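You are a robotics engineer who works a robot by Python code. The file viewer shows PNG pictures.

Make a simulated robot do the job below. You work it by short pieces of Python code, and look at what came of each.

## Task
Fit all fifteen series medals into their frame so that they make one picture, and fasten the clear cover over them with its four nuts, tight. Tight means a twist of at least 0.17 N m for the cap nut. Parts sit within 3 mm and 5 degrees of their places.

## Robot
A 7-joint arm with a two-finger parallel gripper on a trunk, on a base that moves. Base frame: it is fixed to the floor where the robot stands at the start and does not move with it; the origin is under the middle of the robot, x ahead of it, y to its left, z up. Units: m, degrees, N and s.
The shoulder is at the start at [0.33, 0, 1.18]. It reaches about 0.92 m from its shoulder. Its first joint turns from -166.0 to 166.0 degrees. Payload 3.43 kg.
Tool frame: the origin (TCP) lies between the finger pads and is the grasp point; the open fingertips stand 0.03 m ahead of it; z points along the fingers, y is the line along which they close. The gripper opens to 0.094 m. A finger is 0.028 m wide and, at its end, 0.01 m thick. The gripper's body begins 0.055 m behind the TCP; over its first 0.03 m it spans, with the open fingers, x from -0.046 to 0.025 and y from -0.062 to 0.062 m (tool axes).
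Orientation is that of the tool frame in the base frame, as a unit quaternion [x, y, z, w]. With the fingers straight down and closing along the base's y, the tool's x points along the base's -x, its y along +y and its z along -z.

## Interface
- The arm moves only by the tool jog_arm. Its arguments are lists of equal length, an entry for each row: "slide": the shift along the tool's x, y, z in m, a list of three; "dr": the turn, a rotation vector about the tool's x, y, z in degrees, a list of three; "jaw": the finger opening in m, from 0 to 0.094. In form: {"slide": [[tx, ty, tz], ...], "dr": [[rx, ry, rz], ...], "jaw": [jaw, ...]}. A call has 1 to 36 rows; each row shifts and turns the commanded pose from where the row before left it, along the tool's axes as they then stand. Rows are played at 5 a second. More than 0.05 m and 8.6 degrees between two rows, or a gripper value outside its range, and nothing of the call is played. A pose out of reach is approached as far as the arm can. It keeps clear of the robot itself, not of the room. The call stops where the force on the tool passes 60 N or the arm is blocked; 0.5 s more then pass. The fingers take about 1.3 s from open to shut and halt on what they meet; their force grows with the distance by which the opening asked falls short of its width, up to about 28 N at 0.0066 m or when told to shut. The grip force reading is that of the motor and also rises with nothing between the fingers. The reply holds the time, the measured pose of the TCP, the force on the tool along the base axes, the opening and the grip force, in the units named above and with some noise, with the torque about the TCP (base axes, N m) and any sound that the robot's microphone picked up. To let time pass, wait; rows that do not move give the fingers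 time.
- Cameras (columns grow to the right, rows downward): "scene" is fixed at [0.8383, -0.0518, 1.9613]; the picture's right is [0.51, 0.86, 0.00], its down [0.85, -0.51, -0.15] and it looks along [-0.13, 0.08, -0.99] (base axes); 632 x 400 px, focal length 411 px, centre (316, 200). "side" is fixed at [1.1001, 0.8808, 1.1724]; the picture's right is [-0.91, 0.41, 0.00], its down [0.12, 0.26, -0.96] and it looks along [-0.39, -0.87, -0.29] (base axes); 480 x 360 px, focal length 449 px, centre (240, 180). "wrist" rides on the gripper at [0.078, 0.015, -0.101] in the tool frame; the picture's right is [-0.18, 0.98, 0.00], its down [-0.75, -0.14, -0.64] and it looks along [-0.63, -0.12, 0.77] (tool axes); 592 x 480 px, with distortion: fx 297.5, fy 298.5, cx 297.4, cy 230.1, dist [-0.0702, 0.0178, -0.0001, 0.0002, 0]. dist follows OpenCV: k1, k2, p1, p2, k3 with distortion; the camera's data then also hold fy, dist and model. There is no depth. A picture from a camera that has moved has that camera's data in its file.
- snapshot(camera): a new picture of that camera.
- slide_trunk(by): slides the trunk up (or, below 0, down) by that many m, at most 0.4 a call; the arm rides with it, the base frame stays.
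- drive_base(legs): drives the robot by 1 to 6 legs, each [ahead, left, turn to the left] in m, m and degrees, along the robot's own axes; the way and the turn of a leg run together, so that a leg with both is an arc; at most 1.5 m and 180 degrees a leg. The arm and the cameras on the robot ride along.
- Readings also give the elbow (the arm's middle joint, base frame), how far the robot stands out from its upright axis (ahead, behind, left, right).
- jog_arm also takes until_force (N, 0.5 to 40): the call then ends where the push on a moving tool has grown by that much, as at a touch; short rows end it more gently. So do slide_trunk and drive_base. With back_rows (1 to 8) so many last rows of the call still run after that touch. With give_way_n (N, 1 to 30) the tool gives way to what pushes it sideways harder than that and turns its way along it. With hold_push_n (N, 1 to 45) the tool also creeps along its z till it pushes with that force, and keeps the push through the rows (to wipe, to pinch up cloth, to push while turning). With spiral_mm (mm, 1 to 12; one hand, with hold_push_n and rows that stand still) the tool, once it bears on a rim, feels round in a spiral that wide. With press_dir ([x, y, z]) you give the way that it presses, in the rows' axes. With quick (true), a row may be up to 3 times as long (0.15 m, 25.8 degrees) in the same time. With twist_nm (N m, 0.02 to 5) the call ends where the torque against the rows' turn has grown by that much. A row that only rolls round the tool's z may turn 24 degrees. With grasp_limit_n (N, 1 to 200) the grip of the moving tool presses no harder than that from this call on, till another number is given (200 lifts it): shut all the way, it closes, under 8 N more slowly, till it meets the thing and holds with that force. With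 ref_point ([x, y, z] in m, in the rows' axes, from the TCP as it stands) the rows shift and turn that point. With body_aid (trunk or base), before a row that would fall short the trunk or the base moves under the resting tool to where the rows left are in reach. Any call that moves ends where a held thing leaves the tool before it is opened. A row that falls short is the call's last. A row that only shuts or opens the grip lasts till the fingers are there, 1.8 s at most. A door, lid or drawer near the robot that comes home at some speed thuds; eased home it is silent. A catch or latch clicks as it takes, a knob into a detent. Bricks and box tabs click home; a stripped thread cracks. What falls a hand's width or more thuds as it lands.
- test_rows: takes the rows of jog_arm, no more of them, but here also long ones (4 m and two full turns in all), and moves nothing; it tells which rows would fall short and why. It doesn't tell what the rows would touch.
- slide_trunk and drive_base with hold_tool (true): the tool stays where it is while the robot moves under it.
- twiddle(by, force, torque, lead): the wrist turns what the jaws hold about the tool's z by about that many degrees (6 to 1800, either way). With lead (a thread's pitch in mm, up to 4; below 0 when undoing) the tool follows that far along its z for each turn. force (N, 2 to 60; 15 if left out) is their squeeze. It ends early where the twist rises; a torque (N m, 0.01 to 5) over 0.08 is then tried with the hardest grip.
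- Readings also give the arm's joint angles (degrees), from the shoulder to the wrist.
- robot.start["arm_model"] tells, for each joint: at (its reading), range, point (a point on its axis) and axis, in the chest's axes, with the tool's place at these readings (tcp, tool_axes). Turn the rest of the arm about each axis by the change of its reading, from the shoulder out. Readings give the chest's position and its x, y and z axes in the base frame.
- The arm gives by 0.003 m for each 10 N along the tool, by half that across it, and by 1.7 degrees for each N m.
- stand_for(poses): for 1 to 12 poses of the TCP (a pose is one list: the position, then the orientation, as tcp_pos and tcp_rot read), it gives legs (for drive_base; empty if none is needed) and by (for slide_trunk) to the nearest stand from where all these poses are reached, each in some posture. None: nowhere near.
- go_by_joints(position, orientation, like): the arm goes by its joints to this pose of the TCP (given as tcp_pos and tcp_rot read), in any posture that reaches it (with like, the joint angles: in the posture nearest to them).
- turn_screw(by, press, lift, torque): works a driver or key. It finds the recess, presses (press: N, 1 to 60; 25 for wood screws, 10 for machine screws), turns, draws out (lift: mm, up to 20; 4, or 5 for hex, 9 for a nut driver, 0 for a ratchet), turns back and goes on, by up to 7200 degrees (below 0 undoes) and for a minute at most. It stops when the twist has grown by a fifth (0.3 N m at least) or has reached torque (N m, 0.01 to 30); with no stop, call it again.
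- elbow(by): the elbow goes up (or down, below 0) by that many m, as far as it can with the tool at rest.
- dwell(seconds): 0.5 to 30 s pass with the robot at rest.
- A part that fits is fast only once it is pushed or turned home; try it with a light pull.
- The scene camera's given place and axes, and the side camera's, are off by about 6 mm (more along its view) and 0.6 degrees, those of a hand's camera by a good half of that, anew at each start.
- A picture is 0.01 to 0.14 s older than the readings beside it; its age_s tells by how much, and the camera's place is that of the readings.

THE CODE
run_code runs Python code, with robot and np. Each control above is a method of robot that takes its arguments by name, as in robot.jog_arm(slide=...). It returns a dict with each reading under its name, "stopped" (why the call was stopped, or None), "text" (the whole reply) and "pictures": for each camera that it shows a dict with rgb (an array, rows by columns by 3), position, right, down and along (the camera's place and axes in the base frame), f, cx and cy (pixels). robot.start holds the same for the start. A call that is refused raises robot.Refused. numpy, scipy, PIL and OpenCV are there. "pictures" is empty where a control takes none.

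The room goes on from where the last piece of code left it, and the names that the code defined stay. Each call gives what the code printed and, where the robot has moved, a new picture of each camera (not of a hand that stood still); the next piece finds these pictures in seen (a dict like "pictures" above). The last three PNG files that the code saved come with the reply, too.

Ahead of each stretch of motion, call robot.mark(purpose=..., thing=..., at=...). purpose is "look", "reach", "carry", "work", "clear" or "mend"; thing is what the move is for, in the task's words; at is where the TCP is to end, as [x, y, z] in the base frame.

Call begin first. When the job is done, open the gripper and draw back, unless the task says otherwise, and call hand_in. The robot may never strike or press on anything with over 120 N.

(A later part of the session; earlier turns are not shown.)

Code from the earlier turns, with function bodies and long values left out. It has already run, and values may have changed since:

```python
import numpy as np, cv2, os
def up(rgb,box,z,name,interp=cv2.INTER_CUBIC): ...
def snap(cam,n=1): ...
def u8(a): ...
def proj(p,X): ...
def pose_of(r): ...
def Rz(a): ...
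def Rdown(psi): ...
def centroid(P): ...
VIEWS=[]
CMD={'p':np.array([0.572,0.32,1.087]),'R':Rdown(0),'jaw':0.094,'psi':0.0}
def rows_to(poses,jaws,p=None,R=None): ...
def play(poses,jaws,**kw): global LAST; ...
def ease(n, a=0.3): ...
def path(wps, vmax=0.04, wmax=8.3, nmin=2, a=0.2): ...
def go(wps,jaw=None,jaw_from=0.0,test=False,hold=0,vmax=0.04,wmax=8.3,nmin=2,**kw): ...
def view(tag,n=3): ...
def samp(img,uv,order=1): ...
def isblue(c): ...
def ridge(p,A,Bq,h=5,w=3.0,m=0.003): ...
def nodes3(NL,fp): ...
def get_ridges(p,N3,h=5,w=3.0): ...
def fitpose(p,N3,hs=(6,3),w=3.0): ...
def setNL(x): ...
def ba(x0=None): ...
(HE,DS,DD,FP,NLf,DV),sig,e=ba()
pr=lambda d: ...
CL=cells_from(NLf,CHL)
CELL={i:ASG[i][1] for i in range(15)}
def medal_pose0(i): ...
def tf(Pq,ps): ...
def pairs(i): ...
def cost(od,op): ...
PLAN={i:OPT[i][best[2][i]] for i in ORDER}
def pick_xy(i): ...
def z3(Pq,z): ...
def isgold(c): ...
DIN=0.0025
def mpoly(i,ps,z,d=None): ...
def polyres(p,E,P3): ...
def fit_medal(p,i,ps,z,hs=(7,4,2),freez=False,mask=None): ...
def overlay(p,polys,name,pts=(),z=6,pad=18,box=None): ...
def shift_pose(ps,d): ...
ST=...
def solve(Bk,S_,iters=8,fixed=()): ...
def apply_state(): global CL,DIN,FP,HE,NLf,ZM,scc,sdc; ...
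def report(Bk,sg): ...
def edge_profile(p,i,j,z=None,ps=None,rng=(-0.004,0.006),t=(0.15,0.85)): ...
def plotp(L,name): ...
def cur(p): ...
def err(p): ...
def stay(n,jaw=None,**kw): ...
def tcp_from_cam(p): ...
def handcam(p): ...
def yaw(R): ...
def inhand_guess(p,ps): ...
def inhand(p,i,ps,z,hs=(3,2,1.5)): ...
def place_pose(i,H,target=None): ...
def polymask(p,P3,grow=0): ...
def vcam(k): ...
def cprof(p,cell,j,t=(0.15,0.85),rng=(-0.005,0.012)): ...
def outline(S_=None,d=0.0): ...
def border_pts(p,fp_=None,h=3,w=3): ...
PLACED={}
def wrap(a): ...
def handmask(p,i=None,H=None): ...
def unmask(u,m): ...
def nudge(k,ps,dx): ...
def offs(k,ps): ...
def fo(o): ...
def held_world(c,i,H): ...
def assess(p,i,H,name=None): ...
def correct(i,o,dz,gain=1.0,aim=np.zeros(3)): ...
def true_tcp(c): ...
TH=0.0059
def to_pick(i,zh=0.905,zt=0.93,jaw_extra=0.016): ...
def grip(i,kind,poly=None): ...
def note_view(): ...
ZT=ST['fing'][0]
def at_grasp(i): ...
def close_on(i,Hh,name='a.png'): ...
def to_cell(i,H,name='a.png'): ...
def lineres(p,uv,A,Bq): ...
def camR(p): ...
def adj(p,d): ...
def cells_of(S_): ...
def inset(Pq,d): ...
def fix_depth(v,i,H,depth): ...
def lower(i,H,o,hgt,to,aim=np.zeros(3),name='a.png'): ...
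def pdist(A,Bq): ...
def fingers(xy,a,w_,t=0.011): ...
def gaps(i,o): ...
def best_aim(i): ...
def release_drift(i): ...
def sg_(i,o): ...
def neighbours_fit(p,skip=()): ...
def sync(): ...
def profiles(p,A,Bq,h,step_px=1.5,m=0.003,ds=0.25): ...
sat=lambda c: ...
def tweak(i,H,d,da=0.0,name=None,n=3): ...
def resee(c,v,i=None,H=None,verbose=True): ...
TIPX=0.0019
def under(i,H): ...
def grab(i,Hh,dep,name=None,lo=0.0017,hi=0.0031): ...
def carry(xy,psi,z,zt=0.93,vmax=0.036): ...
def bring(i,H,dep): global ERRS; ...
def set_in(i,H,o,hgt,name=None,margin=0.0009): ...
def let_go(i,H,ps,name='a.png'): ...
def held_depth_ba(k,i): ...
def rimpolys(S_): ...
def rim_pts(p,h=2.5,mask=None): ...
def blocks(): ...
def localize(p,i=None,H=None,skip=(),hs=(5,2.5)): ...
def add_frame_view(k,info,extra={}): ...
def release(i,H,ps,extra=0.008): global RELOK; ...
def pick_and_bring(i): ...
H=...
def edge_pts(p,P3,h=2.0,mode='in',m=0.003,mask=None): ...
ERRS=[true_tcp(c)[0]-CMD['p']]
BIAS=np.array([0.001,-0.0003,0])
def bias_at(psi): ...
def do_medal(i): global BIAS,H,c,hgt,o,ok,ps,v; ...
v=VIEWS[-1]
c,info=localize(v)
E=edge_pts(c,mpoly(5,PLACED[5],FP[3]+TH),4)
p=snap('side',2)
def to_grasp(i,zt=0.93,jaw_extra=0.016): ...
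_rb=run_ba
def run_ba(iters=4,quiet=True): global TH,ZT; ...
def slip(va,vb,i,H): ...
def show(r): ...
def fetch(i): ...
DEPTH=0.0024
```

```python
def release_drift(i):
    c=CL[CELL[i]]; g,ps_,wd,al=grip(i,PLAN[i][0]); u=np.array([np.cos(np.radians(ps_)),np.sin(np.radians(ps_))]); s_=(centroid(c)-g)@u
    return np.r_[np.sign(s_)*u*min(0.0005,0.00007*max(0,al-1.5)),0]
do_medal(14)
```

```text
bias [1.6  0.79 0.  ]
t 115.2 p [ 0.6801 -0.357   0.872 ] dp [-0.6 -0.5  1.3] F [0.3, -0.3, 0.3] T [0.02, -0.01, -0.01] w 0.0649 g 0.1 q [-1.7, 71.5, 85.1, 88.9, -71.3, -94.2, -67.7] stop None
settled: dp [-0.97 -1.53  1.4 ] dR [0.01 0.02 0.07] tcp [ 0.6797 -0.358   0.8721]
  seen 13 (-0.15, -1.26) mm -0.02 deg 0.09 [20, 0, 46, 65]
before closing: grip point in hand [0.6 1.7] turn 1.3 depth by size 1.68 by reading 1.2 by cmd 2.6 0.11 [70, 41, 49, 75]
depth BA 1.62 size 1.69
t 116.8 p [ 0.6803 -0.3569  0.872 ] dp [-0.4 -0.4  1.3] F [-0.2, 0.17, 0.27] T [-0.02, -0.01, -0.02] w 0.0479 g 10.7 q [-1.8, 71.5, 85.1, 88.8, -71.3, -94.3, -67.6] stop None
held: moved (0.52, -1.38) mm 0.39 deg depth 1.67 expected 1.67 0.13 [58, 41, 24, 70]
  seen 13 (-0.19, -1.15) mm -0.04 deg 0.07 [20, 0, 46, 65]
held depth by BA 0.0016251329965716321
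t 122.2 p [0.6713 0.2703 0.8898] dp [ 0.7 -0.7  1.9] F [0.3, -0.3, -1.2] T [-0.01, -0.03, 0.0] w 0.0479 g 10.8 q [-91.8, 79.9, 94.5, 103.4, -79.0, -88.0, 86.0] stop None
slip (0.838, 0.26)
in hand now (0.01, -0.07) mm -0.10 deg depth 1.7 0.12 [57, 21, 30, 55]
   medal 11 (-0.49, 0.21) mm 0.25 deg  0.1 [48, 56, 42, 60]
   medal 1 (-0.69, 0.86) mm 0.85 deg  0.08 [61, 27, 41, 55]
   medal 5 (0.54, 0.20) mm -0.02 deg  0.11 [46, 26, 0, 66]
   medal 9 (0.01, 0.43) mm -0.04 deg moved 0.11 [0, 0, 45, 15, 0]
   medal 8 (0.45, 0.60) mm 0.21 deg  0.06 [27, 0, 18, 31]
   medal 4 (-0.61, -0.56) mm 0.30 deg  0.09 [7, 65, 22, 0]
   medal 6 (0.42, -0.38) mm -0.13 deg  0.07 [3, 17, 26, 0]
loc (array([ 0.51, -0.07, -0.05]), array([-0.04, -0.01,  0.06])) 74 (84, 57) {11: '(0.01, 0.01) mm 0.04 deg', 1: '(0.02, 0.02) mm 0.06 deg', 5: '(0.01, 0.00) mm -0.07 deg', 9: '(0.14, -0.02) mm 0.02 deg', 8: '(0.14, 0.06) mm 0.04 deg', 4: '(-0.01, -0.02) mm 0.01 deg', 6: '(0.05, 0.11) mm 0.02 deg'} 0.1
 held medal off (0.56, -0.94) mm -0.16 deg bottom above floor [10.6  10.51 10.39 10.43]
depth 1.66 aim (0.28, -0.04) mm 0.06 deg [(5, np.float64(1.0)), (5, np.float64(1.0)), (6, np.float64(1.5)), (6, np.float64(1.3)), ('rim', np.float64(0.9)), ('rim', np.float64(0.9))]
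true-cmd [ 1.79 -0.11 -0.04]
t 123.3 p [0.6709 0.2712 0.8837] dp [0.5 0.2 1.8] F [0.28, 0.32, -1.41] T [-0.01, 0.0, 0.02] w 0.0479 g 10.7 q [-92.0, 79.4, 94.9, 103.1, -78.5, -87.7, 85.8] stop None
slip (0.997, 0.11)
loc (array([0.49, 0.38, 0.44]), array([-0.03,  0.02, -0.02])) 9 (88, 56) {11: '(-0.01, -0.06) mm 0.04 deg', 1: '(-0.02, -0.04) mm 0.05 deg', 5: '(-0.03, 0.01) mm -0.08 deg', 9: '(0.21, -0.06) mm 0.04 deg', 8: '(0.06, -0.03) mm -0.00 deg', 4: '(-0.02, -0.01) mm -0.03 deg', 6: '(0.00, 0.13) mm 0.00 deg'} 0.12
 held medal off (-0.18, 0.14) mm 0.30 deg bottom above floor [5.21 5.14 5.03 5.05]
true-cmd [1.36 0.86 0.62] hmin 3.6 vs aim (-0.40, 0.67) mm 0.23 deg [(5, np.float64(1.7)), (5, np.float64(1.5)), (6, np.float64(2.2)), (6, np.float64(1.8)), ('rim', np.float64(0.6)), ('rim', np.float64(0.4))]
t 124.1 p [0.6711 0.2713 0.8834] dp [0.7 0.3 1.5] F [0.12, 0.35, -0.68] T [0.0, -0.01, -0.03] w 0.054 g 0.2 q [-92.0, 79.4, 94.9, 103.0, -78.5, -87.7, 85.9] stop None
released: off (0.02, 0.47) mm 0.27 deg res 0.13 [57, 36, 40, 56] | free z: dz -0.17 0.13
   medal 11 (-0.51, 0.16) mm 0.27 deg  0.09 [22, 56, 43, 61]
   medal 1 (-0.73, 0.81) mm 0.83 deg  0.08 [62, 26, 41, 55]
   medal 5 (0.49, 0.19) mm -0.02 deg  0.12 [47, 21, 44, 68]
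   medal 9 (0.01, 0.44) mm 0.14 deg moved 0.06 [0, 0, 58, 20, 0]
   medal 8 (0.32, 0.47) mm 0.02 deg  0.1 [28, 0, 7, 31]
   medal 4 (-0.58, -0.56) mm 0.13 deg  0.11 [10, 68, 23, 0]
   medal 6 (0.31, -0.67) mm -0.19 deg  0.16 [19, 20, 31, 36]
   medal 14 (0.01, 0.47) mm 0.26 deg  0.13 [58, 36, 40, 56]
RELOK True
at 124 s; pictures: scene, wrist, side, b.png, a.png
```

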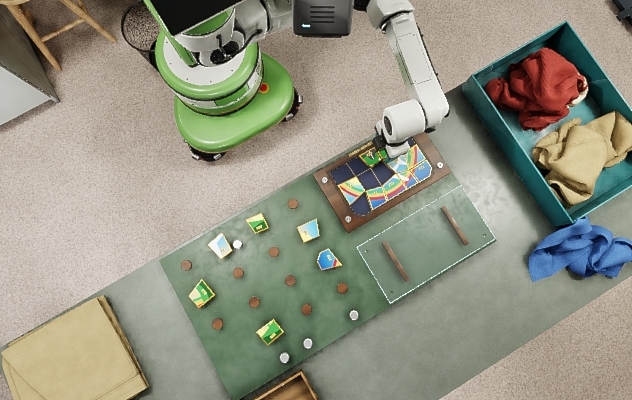

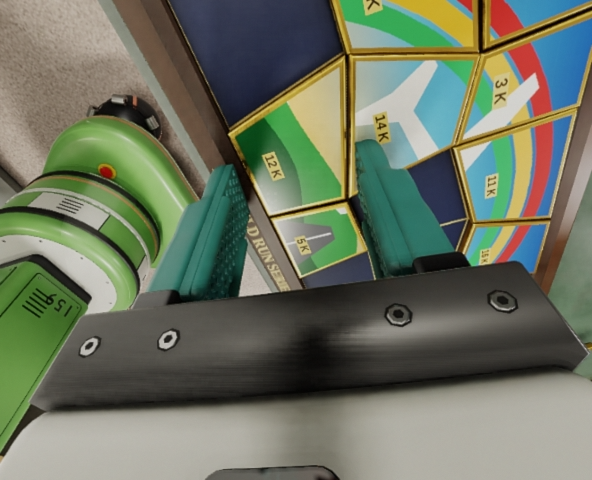

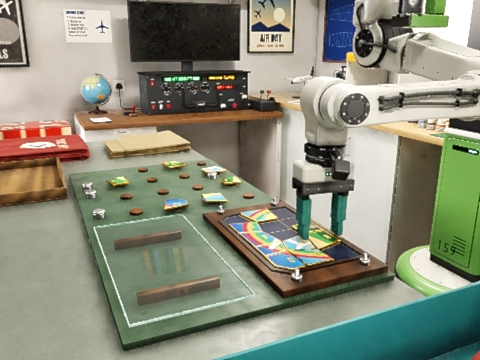

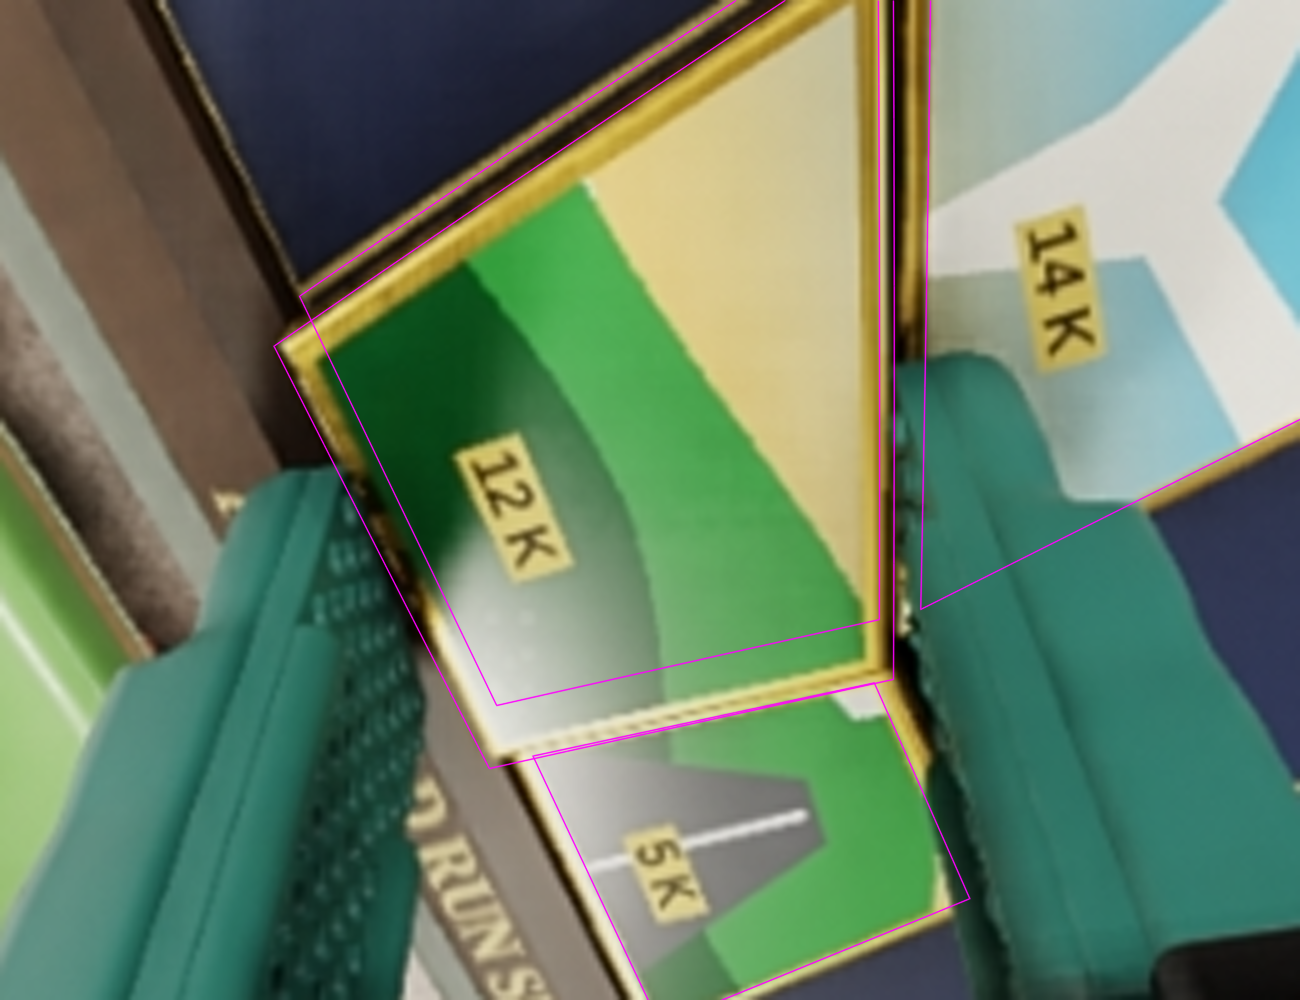

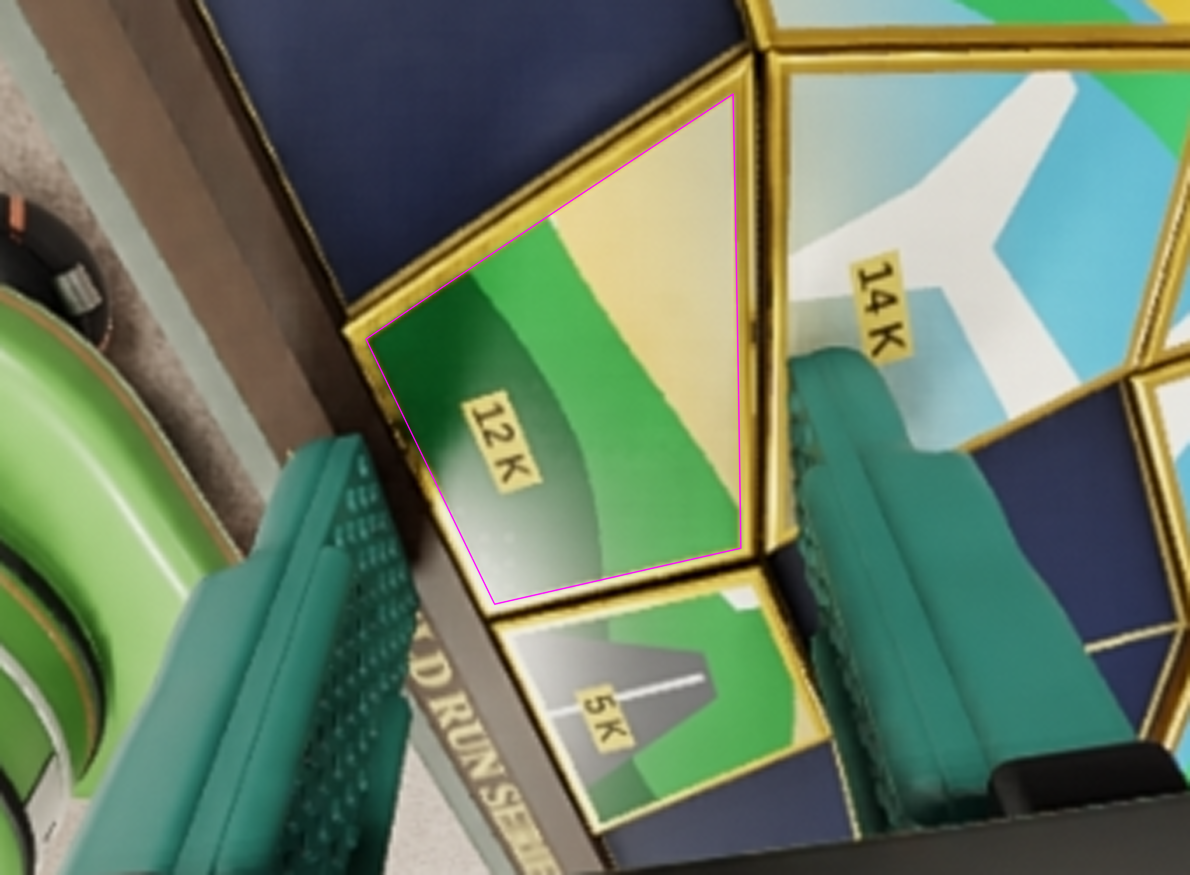

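```python
run_ba(4); sync(); print({a:fo(offs(a,q)) for a,q in PLACED.items()}); a_=best_aim(13); print(fo(a_),sg_(13,a_))
do_medal(13)
```

```text
{11: '(-0.50, 0.20) mm 0.24 deg', 1: '(-0.71, 0.82) mm 0.78 deg', 5: '(0.52, 0.19) mm 0.10 deg', 9: '(-0.33, 0.47) mm 0.38 deg', 0: '(0.39, 0.23) mm -0.08 deg', 8: '(0.26, 0.48) mm 0.00 deg', 4: '(-0.61, -0.55) mm 0.21 deg', 6: '(0.32, -0.63) mm -0.23 deg', 14: '(0.01, 0.48) mm 0.24 deg'}
(-0.16, -0.21) mm 0.29 deg [(1, np.float64(0.1)), (1, np.float64(0.6)), (6, np.float64(0.5)), (6, np.float64(0.2)), (5, np.float64(1.1)), (5, np.float64(0.9))]
bias [ 1.24 -1.45  0.  ]
t 128.6 p [ 0.677  -0.2525  0.8726] dp [0.9 0.2 1.9] F [-0.3, 0.4, -0.1] T [0.03, -0.01, 0.06] w 0.073 g 0.1 q [-18.7, 73.9, 91.4, 104.4, -74.0, -92.5, -4.9] stop None
settled: dp [0.69 0.51 0.99] dR [-0.17 -0.22  0.11] tcp [ 0.6768 -0.2522  0.8717]
before closing: grip point in hand [ 0.2 -0.1] turn -0.0 depth by size 2.06 by reading 1.61 by cmd 2.6 0.11 [49, 64, 7, 50]
depth BA 2.19 size 2.07
t 130.3 p [ 0.6771 -0.2523  0.8725] dp [1.  0.4 1.8] F [0.01, 0.1, 0.49] T [-0.02, -0.01, 0.01] w 0.0555 g 11.1 q [-18.7, 73.8, 91.4, 104.4, -74.0, -92.6, -4.9] stop None
held: moved (0.32, -0.04) mm 0.07 deg depth 2.19 expected 2.11 0.13 [18, 64, 4, 50]
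held depth by BA None
t 136.6 p [0.72   0.2401 0.888 ] dp [0.6 0.3 0.6] F [0.1, 0.2, -0.5] T [0.01, 0.03, -0.02] w 0.0555 g 10.1 q [-83.3, 74.1, 88.2, 98.8, -74.4, -94.0, -113.9] stop None
slip (0.789, 0.42)
in hand now (-0.08, 0.01) mm -0.13 deg depth 2.41 0.11 [30, 75, 29, 12]
   medal 1 (-0.90, 0.91) mm 0.87 deg  0.05 [68, 39, 0, 0]
   medal 8 (0.14, 0.43) mm 0.19 deg  0.1 [58, 0, 68, 36]
   medal 6 (0.37, -0.56) mm -0.00 deg  0.07 [0, 54, 15, 0]
loc (array([ 1.57,  0.3 , -0.27]), array([0.01, 0.  , 0.04])) 80 (53, 34) {1: '(-0.14, 0.06) mm 0.05 deg', 5: '(0.04, 0.17) mm 0.18 deg', 8: '(-0.09, -0.03) mm 0.08 deg', 4: '(-0.03, -0.02) mm 0.02 deg', 6: '(0.05, 0.05) mm 0.06 deg'} 0.12
 held medal off (0.20, 0.31) mm 0.07 deg bottom above floor [10.17 10.12 10.15 10.19]
depth 2.21 aim (-0.16, -0.21) mm 0.32 deg [(1, np.float64(0.1)), (1, np.float64(0.6)), (6, np.float64(0.5)), (6, np.float64(0.2)), (5, np.float64(1.1)), (5, np.float64(0.9))]
true-cmd [ 1.71 -0.96 -0.38]
t 137.6 p [0.7213 0.2388 0.8829] dp [ 2.1 -0.8  0.8] F [0.14, 0.19, -0.95] T [-0.01, 0.04, -0.01] w 0.0555 g 10.8 q [-83.3, 73.6, 88.6, 98.6, -73.8, -93.7, -114.3] stop None
slip (0.999, 0.02)
loc (array([ 1.68, -0.97,  0.02]), array([ 0.01, -0.02,  0.03])) 71 (55, 41) {1: '(-0.11, 0.05) mm 0.03 deg', 5: '(-0.03, -0.05) mm -0.05 deg', 8: '(-0.07, -0.04) mm 0.09 deg', 4: '(-0.01, 0.08) mm -0.02 deg', 6: '(0.04, 0.01) mm 0.06 deg'} 0.11
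 held medal off (0.30, -0.15) mm 0.58 deg bottom above floor [4.92 4.83 4.86 4.93]
true-cmd [ 2.04 -1.29 -0.37] hmin 4.1 vs aim (0.50, -0.15) mm 0.26 deg [(1, np.float64(-0.2)), (1, np.float64(-0.0)), (6, np.float64(1.1)), (6, np.float64(0.6)), (5, np.float64(1.5)), (5, np.float64(1.0))]
t 138.3 p [0.7214 0.2389 0.8833] dp [ 2.4 -0.8  1.2] F [0.06, -0.23, -1.0] T [0.03, 0.02, 0.02] w 0.0555 g 11.1 q [-83.3, 73.7, 88.6, 98.6, -73.9, -93.7, -113.7] stop None
slip (0.999, 0.03)
loc (array([0.71, 0.03, 0.38]), array([-0.01,  0.  ,  0.02])) 70 (57, 37) {1: '(-0.07, 0.03) mm 0.03 deg', 5: '(-0.01, -0.05) mm -0.07 deg', 8: '(-0.05, -0.05) mm 0.06 deg', 4: '(0.01, 0.05) mm -0.05 deg', 6: '(0.04, 0.00) mm 0.06 deg'} 0.1
 held medal off (0.41, -0.07) mm 0.05 deg bottom above floor [5.33 5.26 5.28 5.33]
true-cmd [ 2.36 -1.24 -0.01] hmin 4.1 vs aim (0.60, -0.06) mm -0.27 deg [(1, np.float64(-0.5)), (1, np.float64(0.1)), (6, np.float64(1.0)), (6, np.float64(0.9)), (5, np.float64(1.2)), (5, np.float64(1.2))]
at 138 s; pictures: scene, wrist, side, b.png
```

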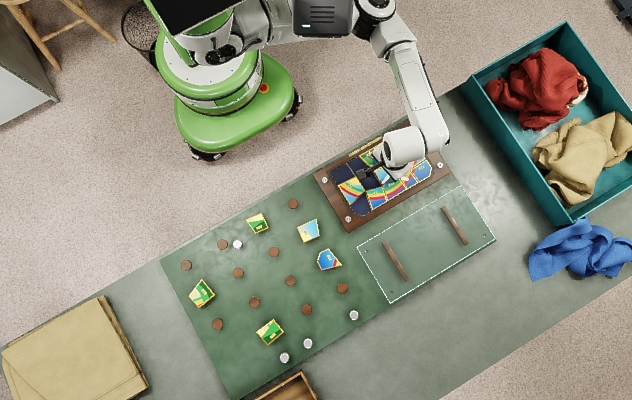

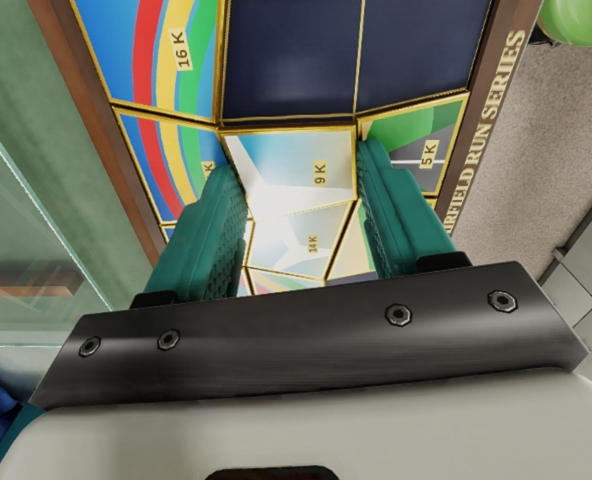

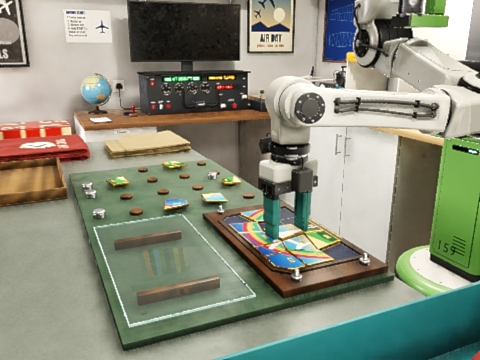

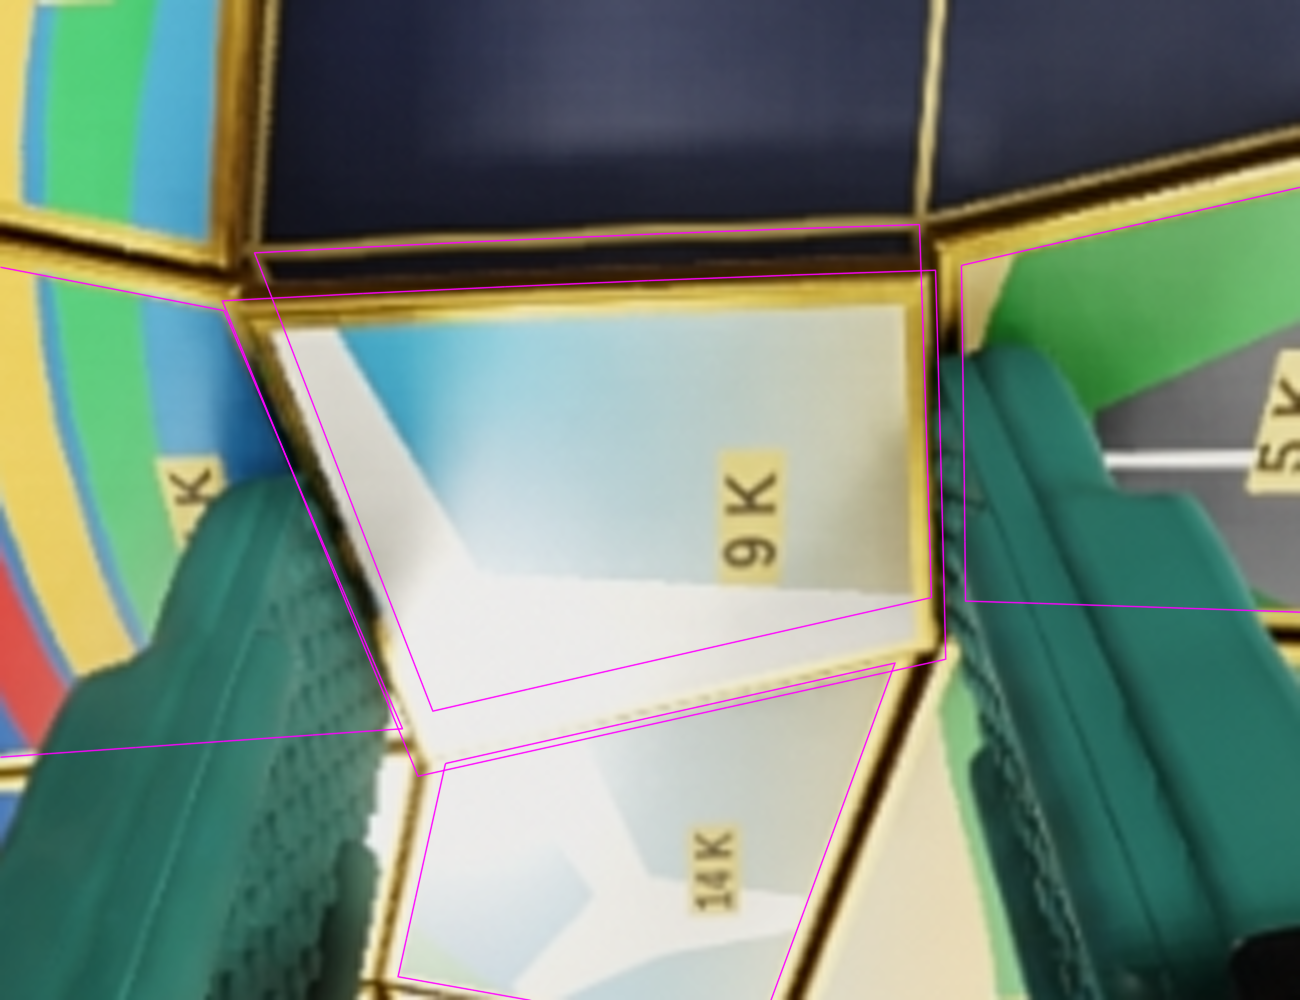

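```python
v,c,ps,o,hgt=tweak(13,H,np.array([-0.00065,-0.0001,-0.0003]),da=0.15)
G_=[g for g,k in gaps(13,o) if k!='free']
if min(G_)>-0.0003 and hgt>0.0042: c=let_go(13,H,ps); print(RELOK)
```

```text
t 139.0 p [0.7196 0.2397 0.8835] dp [1.3 0.1 1.7] F [-0.29, 0.19, -0.97] T [0.0, 0.0, 0.02] w 0.0555 g 10.4 q [-83.5, 73.7, 88.6, 98.9, -73.9, -93.8, -113.8] stop None
slip (1.0, 0.04)
loc (array([ 1.56, -0.35,  0.42]), array([0.02, 0.02, 0.03])) 70 (55, 36) {1: '(-0.03, 0.00) mm 0.03 deg', 5: '(-0.01, -0.04) mm -0.06 deg', 8: '(-0.04, -0.08) mm 0.01 deg', 4: '(0.00, 0.12) mm -0.04 deg', 6: '(0.05, -0.02) mm 0.08 deg'} 0.12
 held medal off (-0.85, -0.28) mm 0.07 deg bottom above floor [5.78 5.66 5.67 5.76]
true-cmd [ 1.74 -1.38  0.71] [(1, np.float64(0.7)), (1, np.float64(1.4)), (6, np.float64(-0.3)), (6, np.float64(-0.4)), (5, np.float64(0.9)), (5, np.float64(0.9))]
at 139 s; pictures: scene, wrist, side
```

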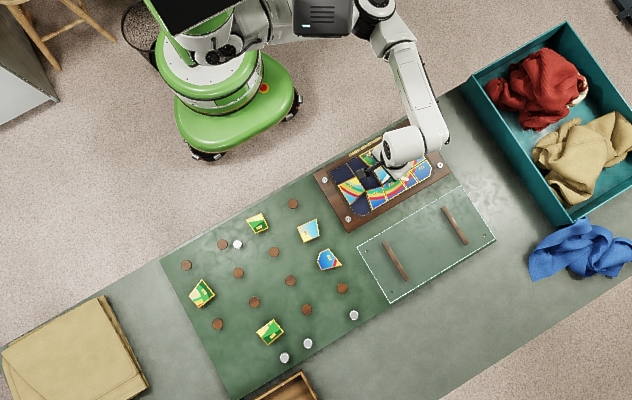

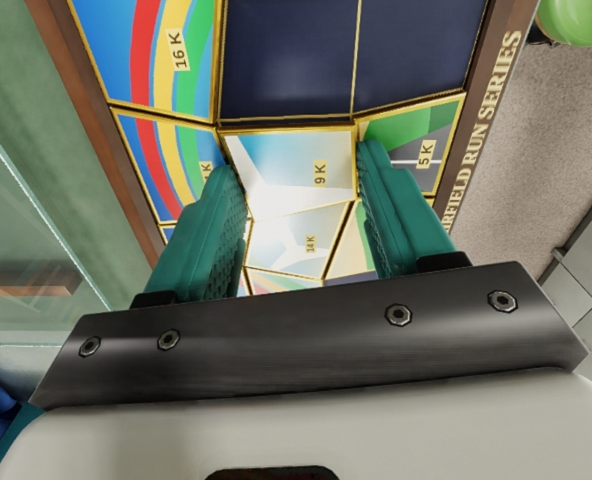

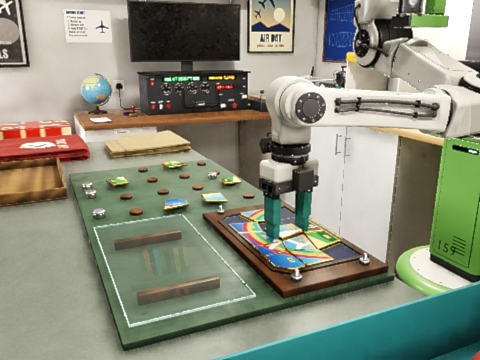

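```python
v,c,ps,o,hgt=tweak(13,H,np.array([0.0003,0.0001,-0.0009]),da=0.1)
G_=[g for g,k in gaps(13,o) if k!='free']
if min(G_)>-0.0006 and LAST['mean force'][2]<0.3: c=let_go(13,H,ps); print(RELOK)
```

```text
t 139.7 p [0.7194 0.2396 0.8824] dp [ 0.8 -0.1  1.5] F [0.39, -0.34, -0.67] T [0.03, 0.0, 0.02] w 0.0555 g 10.8 q [-83.4, 73.5, 88.6, 98.7, -73.8, -93.8, -114.3] stop None
slip (0.999, 0.02)
loc (array([ 1.84, -1.53,  0.28]), array([0.03, 0.03, 0.04])) 70 (58, 38) {1: '(-0.05, 0.02) mm 0.03 deg', 5: '(-0.03, -0.01) mm -0.04 deg', 8: '(-0.06, -0.07) mm 0.03 deg', 4: '(0.00, 0.11) mm -0.00 deg', 6: '(0.04, 0.01) mm 0.06 deg'} 0.11
 held medal off (-0.52, -0.07) mm 0.55 deg bottom above floor [4.79 4.68 4.71 4.8 ]
true-cmd [ 1.75 -1.28  0.64] [(1, np.float64(0.6)), (1, np.float64(0.8)), (6, np.float64(0.3)), (6, np.float64(-0.2)), (5, np.float64(1.0)), (5, np.float64(0.6))]
t 140.7 p [0.7196 0.2397 0.8821] dp [1.  0.  1.2] F [0.36, 0.19, -0.49] T [0.03, -0.04, 0.02] w 0.0615 g 0.2 q [-83.4, 73.5, 88.6, 98.7, -73.7, -93.8, -114.2] stop None
released: off (-0.26, -0.10) mm 0.59 deg res 0.13 [35, 73, 35, 2] | free z: dz 0.07 0.13
   medal 1 (-0.77, 0.87) mm 0.81 deg  0.06 [70, 39, 14, 0]
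   medal 5 (0.46, 0.10) mm -0.27 deg  0.19 [4, 19, 9, 42]
   medal 8 (0.21, 0.42) mm 0.05 deg  0.09 [61, 0, 70, 40]
   medal 6 (0.13, -0.62) mm -0.03 deg  0.07 [8, 56, 14, 0]
   medal 13 (-0.26, -0.10) mm 0.59 deg  0.13 [35, 73, 35, 2]
True
at 141 s; pictures: scene, wrist, side, a.png
```

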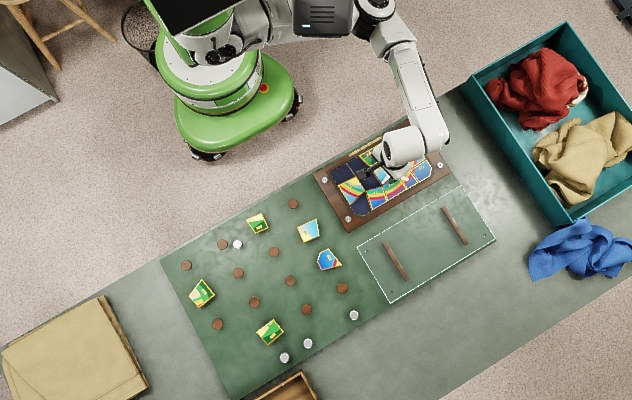

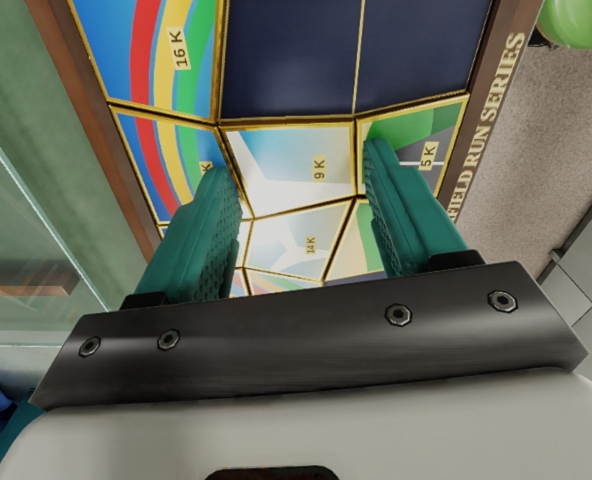

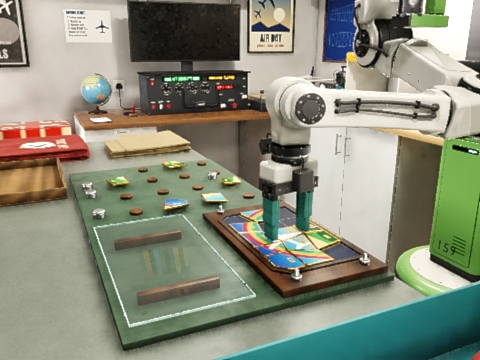

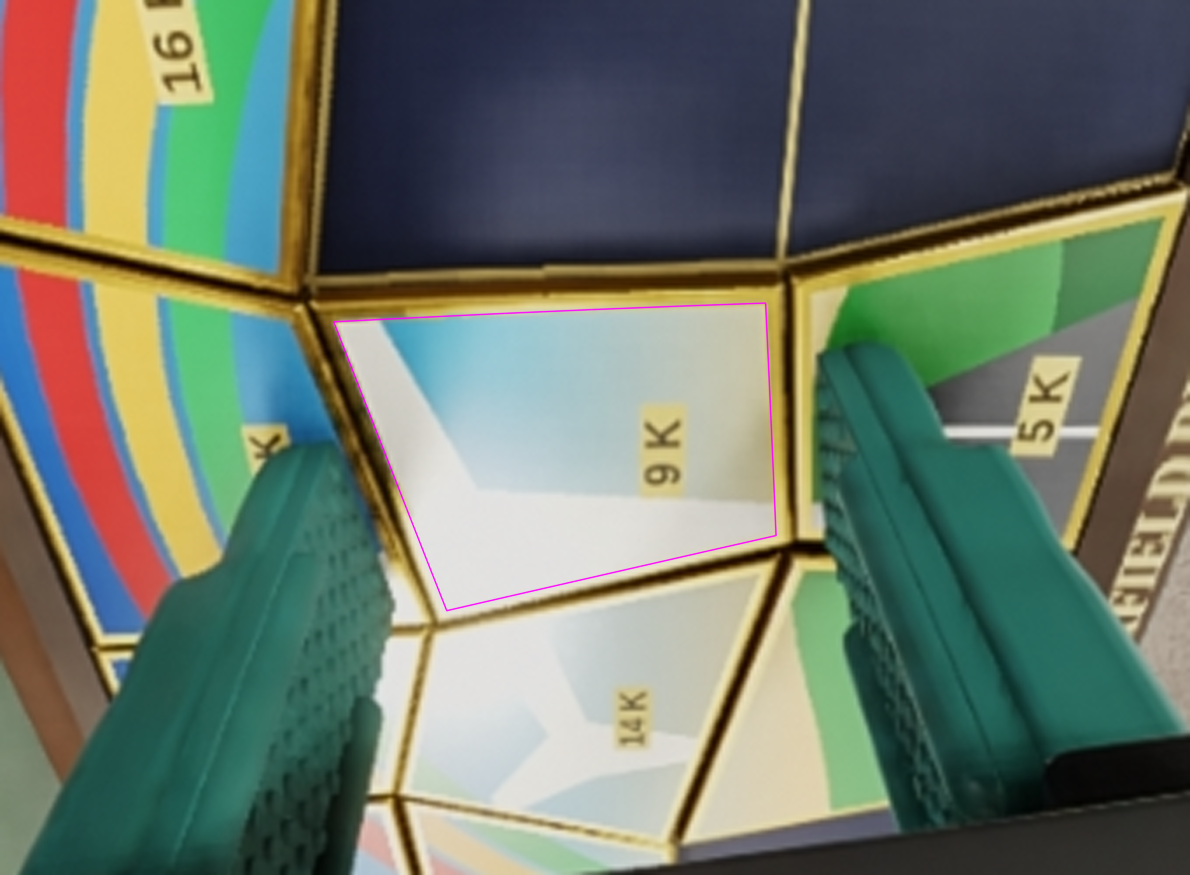

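```python
def set_in(i,H,o,hgt,name=None,margin=0.0009):
    hu=under(i,H); hmin=max(0,hu-(TH-(ZT+H[3])-TIPX)); to=hmin+margin if hmin>0 else 0.0007
    aim=best_aim(i)-release_drift(i)
    b=(np.sum(ERRS,0)+0.3*BIAS)/(len(ERRS)+0.3) if len(ERRS)==1 else 0.6*ERRS[-1]+0.4*np.mean(ERRS[:-1],0)
    p1,a1=correct(i,o,to-hgt,aim=aim); p1=p1+ERRS[-1]-b; p0=CMD['p'].copy(); dz=p0[2]-p1[2]
    if dz>0.003: poses=[(np.r_[p1[:2],p0[2]-dz*0.45],Rdown(a1)),(np.r_[p1[:2],p0[2]-dz*0.85],Rdown(a1))]+[(p1,Rdown(a1))]*3
    else: poses=[(p1,Rdown(a1))]*3
    vh=VIEWS[-1]; r=play(poses,[0.0]*len(poses)); CMD['psi']=a1
    v=view('low%d'%i,3); print('slip',slip(vh,v,i,H)); c,ps,o,hgt=assess(v,i,H,name)
    ERRS.append(true_tcp(c)[0]-CMD['p']); oo=o+release_drift(i)
    print('true-cmd',np.round(ERRS[-1]*1000,2),'hmin %.1f'%(hmin*1000),'vs aim',fo(o-aim),sg_(i,oo))
    G_=gaps(i,oo); fz=r.get('mean force',r['force'])[2]
    ok=np.abs((o-aim)[:2]).max()<0.0009 and all(g>(-0.0005 if k=='rim' else -0.00035) for g,k in G_ if k!='free') and (hmin==0 or (hgt>hmin+0.0001 and fz<0.3)) and hgt<max(hmin,0)+0.002
    return ok,v,c,ps,o,hgt
def sg_(i,o): return [(k,round(float(g*1000),1)) for g,k in gaps(i,o) if k!='free']
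do_medal(7)
```

```text
bias [ 0.25 -0.21  0.  ]
t 143.7 p [ 0.7609 -0.0204  0.8721] dp [2.  0.  1.3] F [0.9, 0.0, -0.2] T [-0.02, 0.0, -0.03] w 0.0635 g 0.0 q [-51.8, 71.8, 90.1, 103.6, -72.6, -94.2, -134.9] stop None
settled: dp [ 4.24 -2.1   0.26] dR [-0.04  0.3   0.01] tcp [ 0.7631 -0.0225  0.871 ]
  seen 3 (2.42, 0.62) mm -0.35 deg 0.11 [21, 22, 0, 0, 38]
before closing: grip point in hand [0.1 0.8] turn -0.0 depth by size 2.06 by reading 2.34 by cmd 2.6 0.11 [8, 28, 57, 58]
depth BA 2.27 size 2.12
t 145.3 p [ 0.7605 -0.0214  0.8729] dp [ 1.6 -1.   2.1] F [0.28, 0.06, 0.6] T [-0.07, 0.0, 0.02] w 0.0459 g 10.2 q [-51.7, 71.9, 90.0, 103.8, -72.5, -94.4, -135.1] stop None
held: moved (0.78, -0.82) mm 0.02 deg depth 1.09 expected 2.16 0.12 [13, 19, 52, 57]
  seen 3 (1.59, -1.16) mm -0.84 deg 0.15 [21, 25, 2, 13, 38]
held depth by BA 0.0019792600085994927
t 148.8 p [0.723  0.1899 0.8904] dp [1.5 0.7 1.9] F [0.6, -0.7, -0.1] T [-0.01, -0.02, 0.03] w 0.0459 g 10.2 q [-79.3, 79.1, 93.4, 103.2, -78.6, -89.2, -25.3] stop None
slip (0.951, 1.21)
in hand now (-0.20, 0.09) mm 0.14 deg depth 1.55 0.09 [41, 11, 22, 58]
   medal 11 (-0.59, 0.07) mm 0.26 deg  0.08 [9, 16, 22, 23]
   medal 5 (0.35, 0.11) mm 0.09 deg  0.08 [28, 47, 0, 49]
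   medal 9 (-0.23, 0.54) mm 0.36 deg  0.16 [19, 25, 27, 33, 0]
   medal 0 (0.46, 0.18) mm -0.20 deg  0.15 [0, 56, 20, 0]
   medal 8 (0.26, 0.50) mm -0.19 deg  0.06 [24, 25, 0, 19]
   medal 4 (-0.89, -0.38) mm 0.08 deg moved 0.05 [30, 43, 0, 0]
   medal 6 (0.06, -0.68) mm -0.16 deg  0.1 [38, 58, 0, 15]
   medal 14 (1.44, 0.36) mm 0.32 deg moved 0.08 [78, 24, 0, 0]
   medal 13 (-0.38, -0.07) mm 0.53 deg  0.06 [3, 0, 44, 54]
loc (array([ 0.15, -0.18, -0.03]), array([-0.02,  0.02,  0.09])) 127 (90, 45) {11: '(-0.05, -0.07) mm 0.02 deg', 1: '(0.02, -0.01) mm 0.03 deg', 5: '(-0.09, -0.02) mm 0.10 deg', 9: '(0.09, 0.07) mm -0.01 deg', 0: '(0.05, -0.03) mm -0.07 deg', 8: '(0.03, 0.01) mm -0.04 deg', 4: '(-0.14, 0.08) mm -0.03 deg', 6: '(-0.17, -0.04) mm -0.02 deg', 14: '(-0.01, -0.03) mm -0.00 deg', 13: '(-0.06, 0.02) mm -0.06 deg'} 0.12
 held medal off (0.38, 1.38) mm 0.36 deg bottom above floor [12.25 12.21 12.18 12.21]
depth 1.65 aim (-0.05, 0.09) mm 0.20 deg [(8, 1.1), (8, 0.9), (0, 0.8), (0, 0.5), (13, 0.5), (13, 0.9)]
true-cmd [0.92 0.98 1.12]
t 149.9 p [0.7228 0.1884 0.8829] dp [1.6 0.2 1.9] F [-0.12, 0.18, -0.78] T [-0.02, 0.01, 0.03] w 0.0459 g 10.4 q [-79.3, 78.4, 94.0, 103.1, -77.8, -88.8, -25.4] stop None
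slip (0.999, 0.02)
loc (array([ 1.23,  0.96, -1.2 ]), array([ 0.02, -0.  ,  0.08])) 76 (87, 50) {11: '(0.01, -0.06) mm 0.02 deg', 1: '(0.04, 0.00) mm 0.08 deg', 5: '(-0.09, -0.08) mm 0.02 deg', 9: '(0.13, 0.09) mm 0.02 deg', 0: '(0.07, -0.05) mm -0.01 deg', 8: '(0.01, 0.05) mm 0.02 deg', 4: '(-0.11, 0.05) mm 0.00 deg', 6: '(-0.16, -0.04) mm 0.02 deg', 14: '(-0.05, -0.05) mm -0.03 deg', 13: '(-0.06, 0.01) mm -0.02 deg'} 0.12
 held medal off (0.37, -0.14) mm 0.37 deg bottom above floor [4.45 4.44 4.37 4.37]
true-cmd [1.17 0.48 0.82] hmin 3.5 vs aim (0.42, -0.24) mm 0.17 deg [(8, 0.7), (8, 0.4), (0, 0.6), (0, 0.2), (13, 0.8), (13, 1.0)]
t 151.2 p [0.7231 0.1883 0.8832] dp [1.9 0.1 2.2] F [-0.09, -0.28, -0.3] T [0.0, -0.01, 0.0] w 0.0517 g 0.0 q [-79.2, 78.4, 93.9, 103.0, -77.9, -88.8, -25.4] stop None
released: off (0.87, 0.02) mm 0.11 deg res 0.16 [43, 18, 21, 57] | free z: dz 0.57 0.07
   medal 11 (-0.57, 0.13) mm 0.29 deg  0.1 [3, 12, 21, 23]
   medal 5 (0.37, 0.08) mm 0.00 deg  0.09 [30, 47, 0, 53]
   medal 9 (-0.13, 0.60) mm 0.36 deg  0.1 [10, 20, 28, 31, 0]
   medal 0 (0.44, 0.12) mm -0.11 deg  0.11 [0, 51, 21, 0]
   medal 8 (0.32, 0.51) mm 0.03 deg  0.12 [4, 30, 45, 24]
   medal 4 (-0.92, -0.41) mm 0.24 deg  0.06 [23, 51, 0, 0]
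   medal 6 (0.05, -0.67) mm -0.13 deg  0.09 [40, 56, 0, 11]
   medal 14 (1.38, 0.35) mm 0.40 deg moved 0.08 [81, 27, 0, 0]
   medal 13 (-0.39, -0.07) mm 0.61 deg  0.08 [3, 9, 46, 56]
   medal 7 (0.87, 0.02) mm 0.11 deg  0.16 [43, 18, 21, 57]
RELOK True
at 151 s; pictures: scene, wrist, side, b.png, a.png
```

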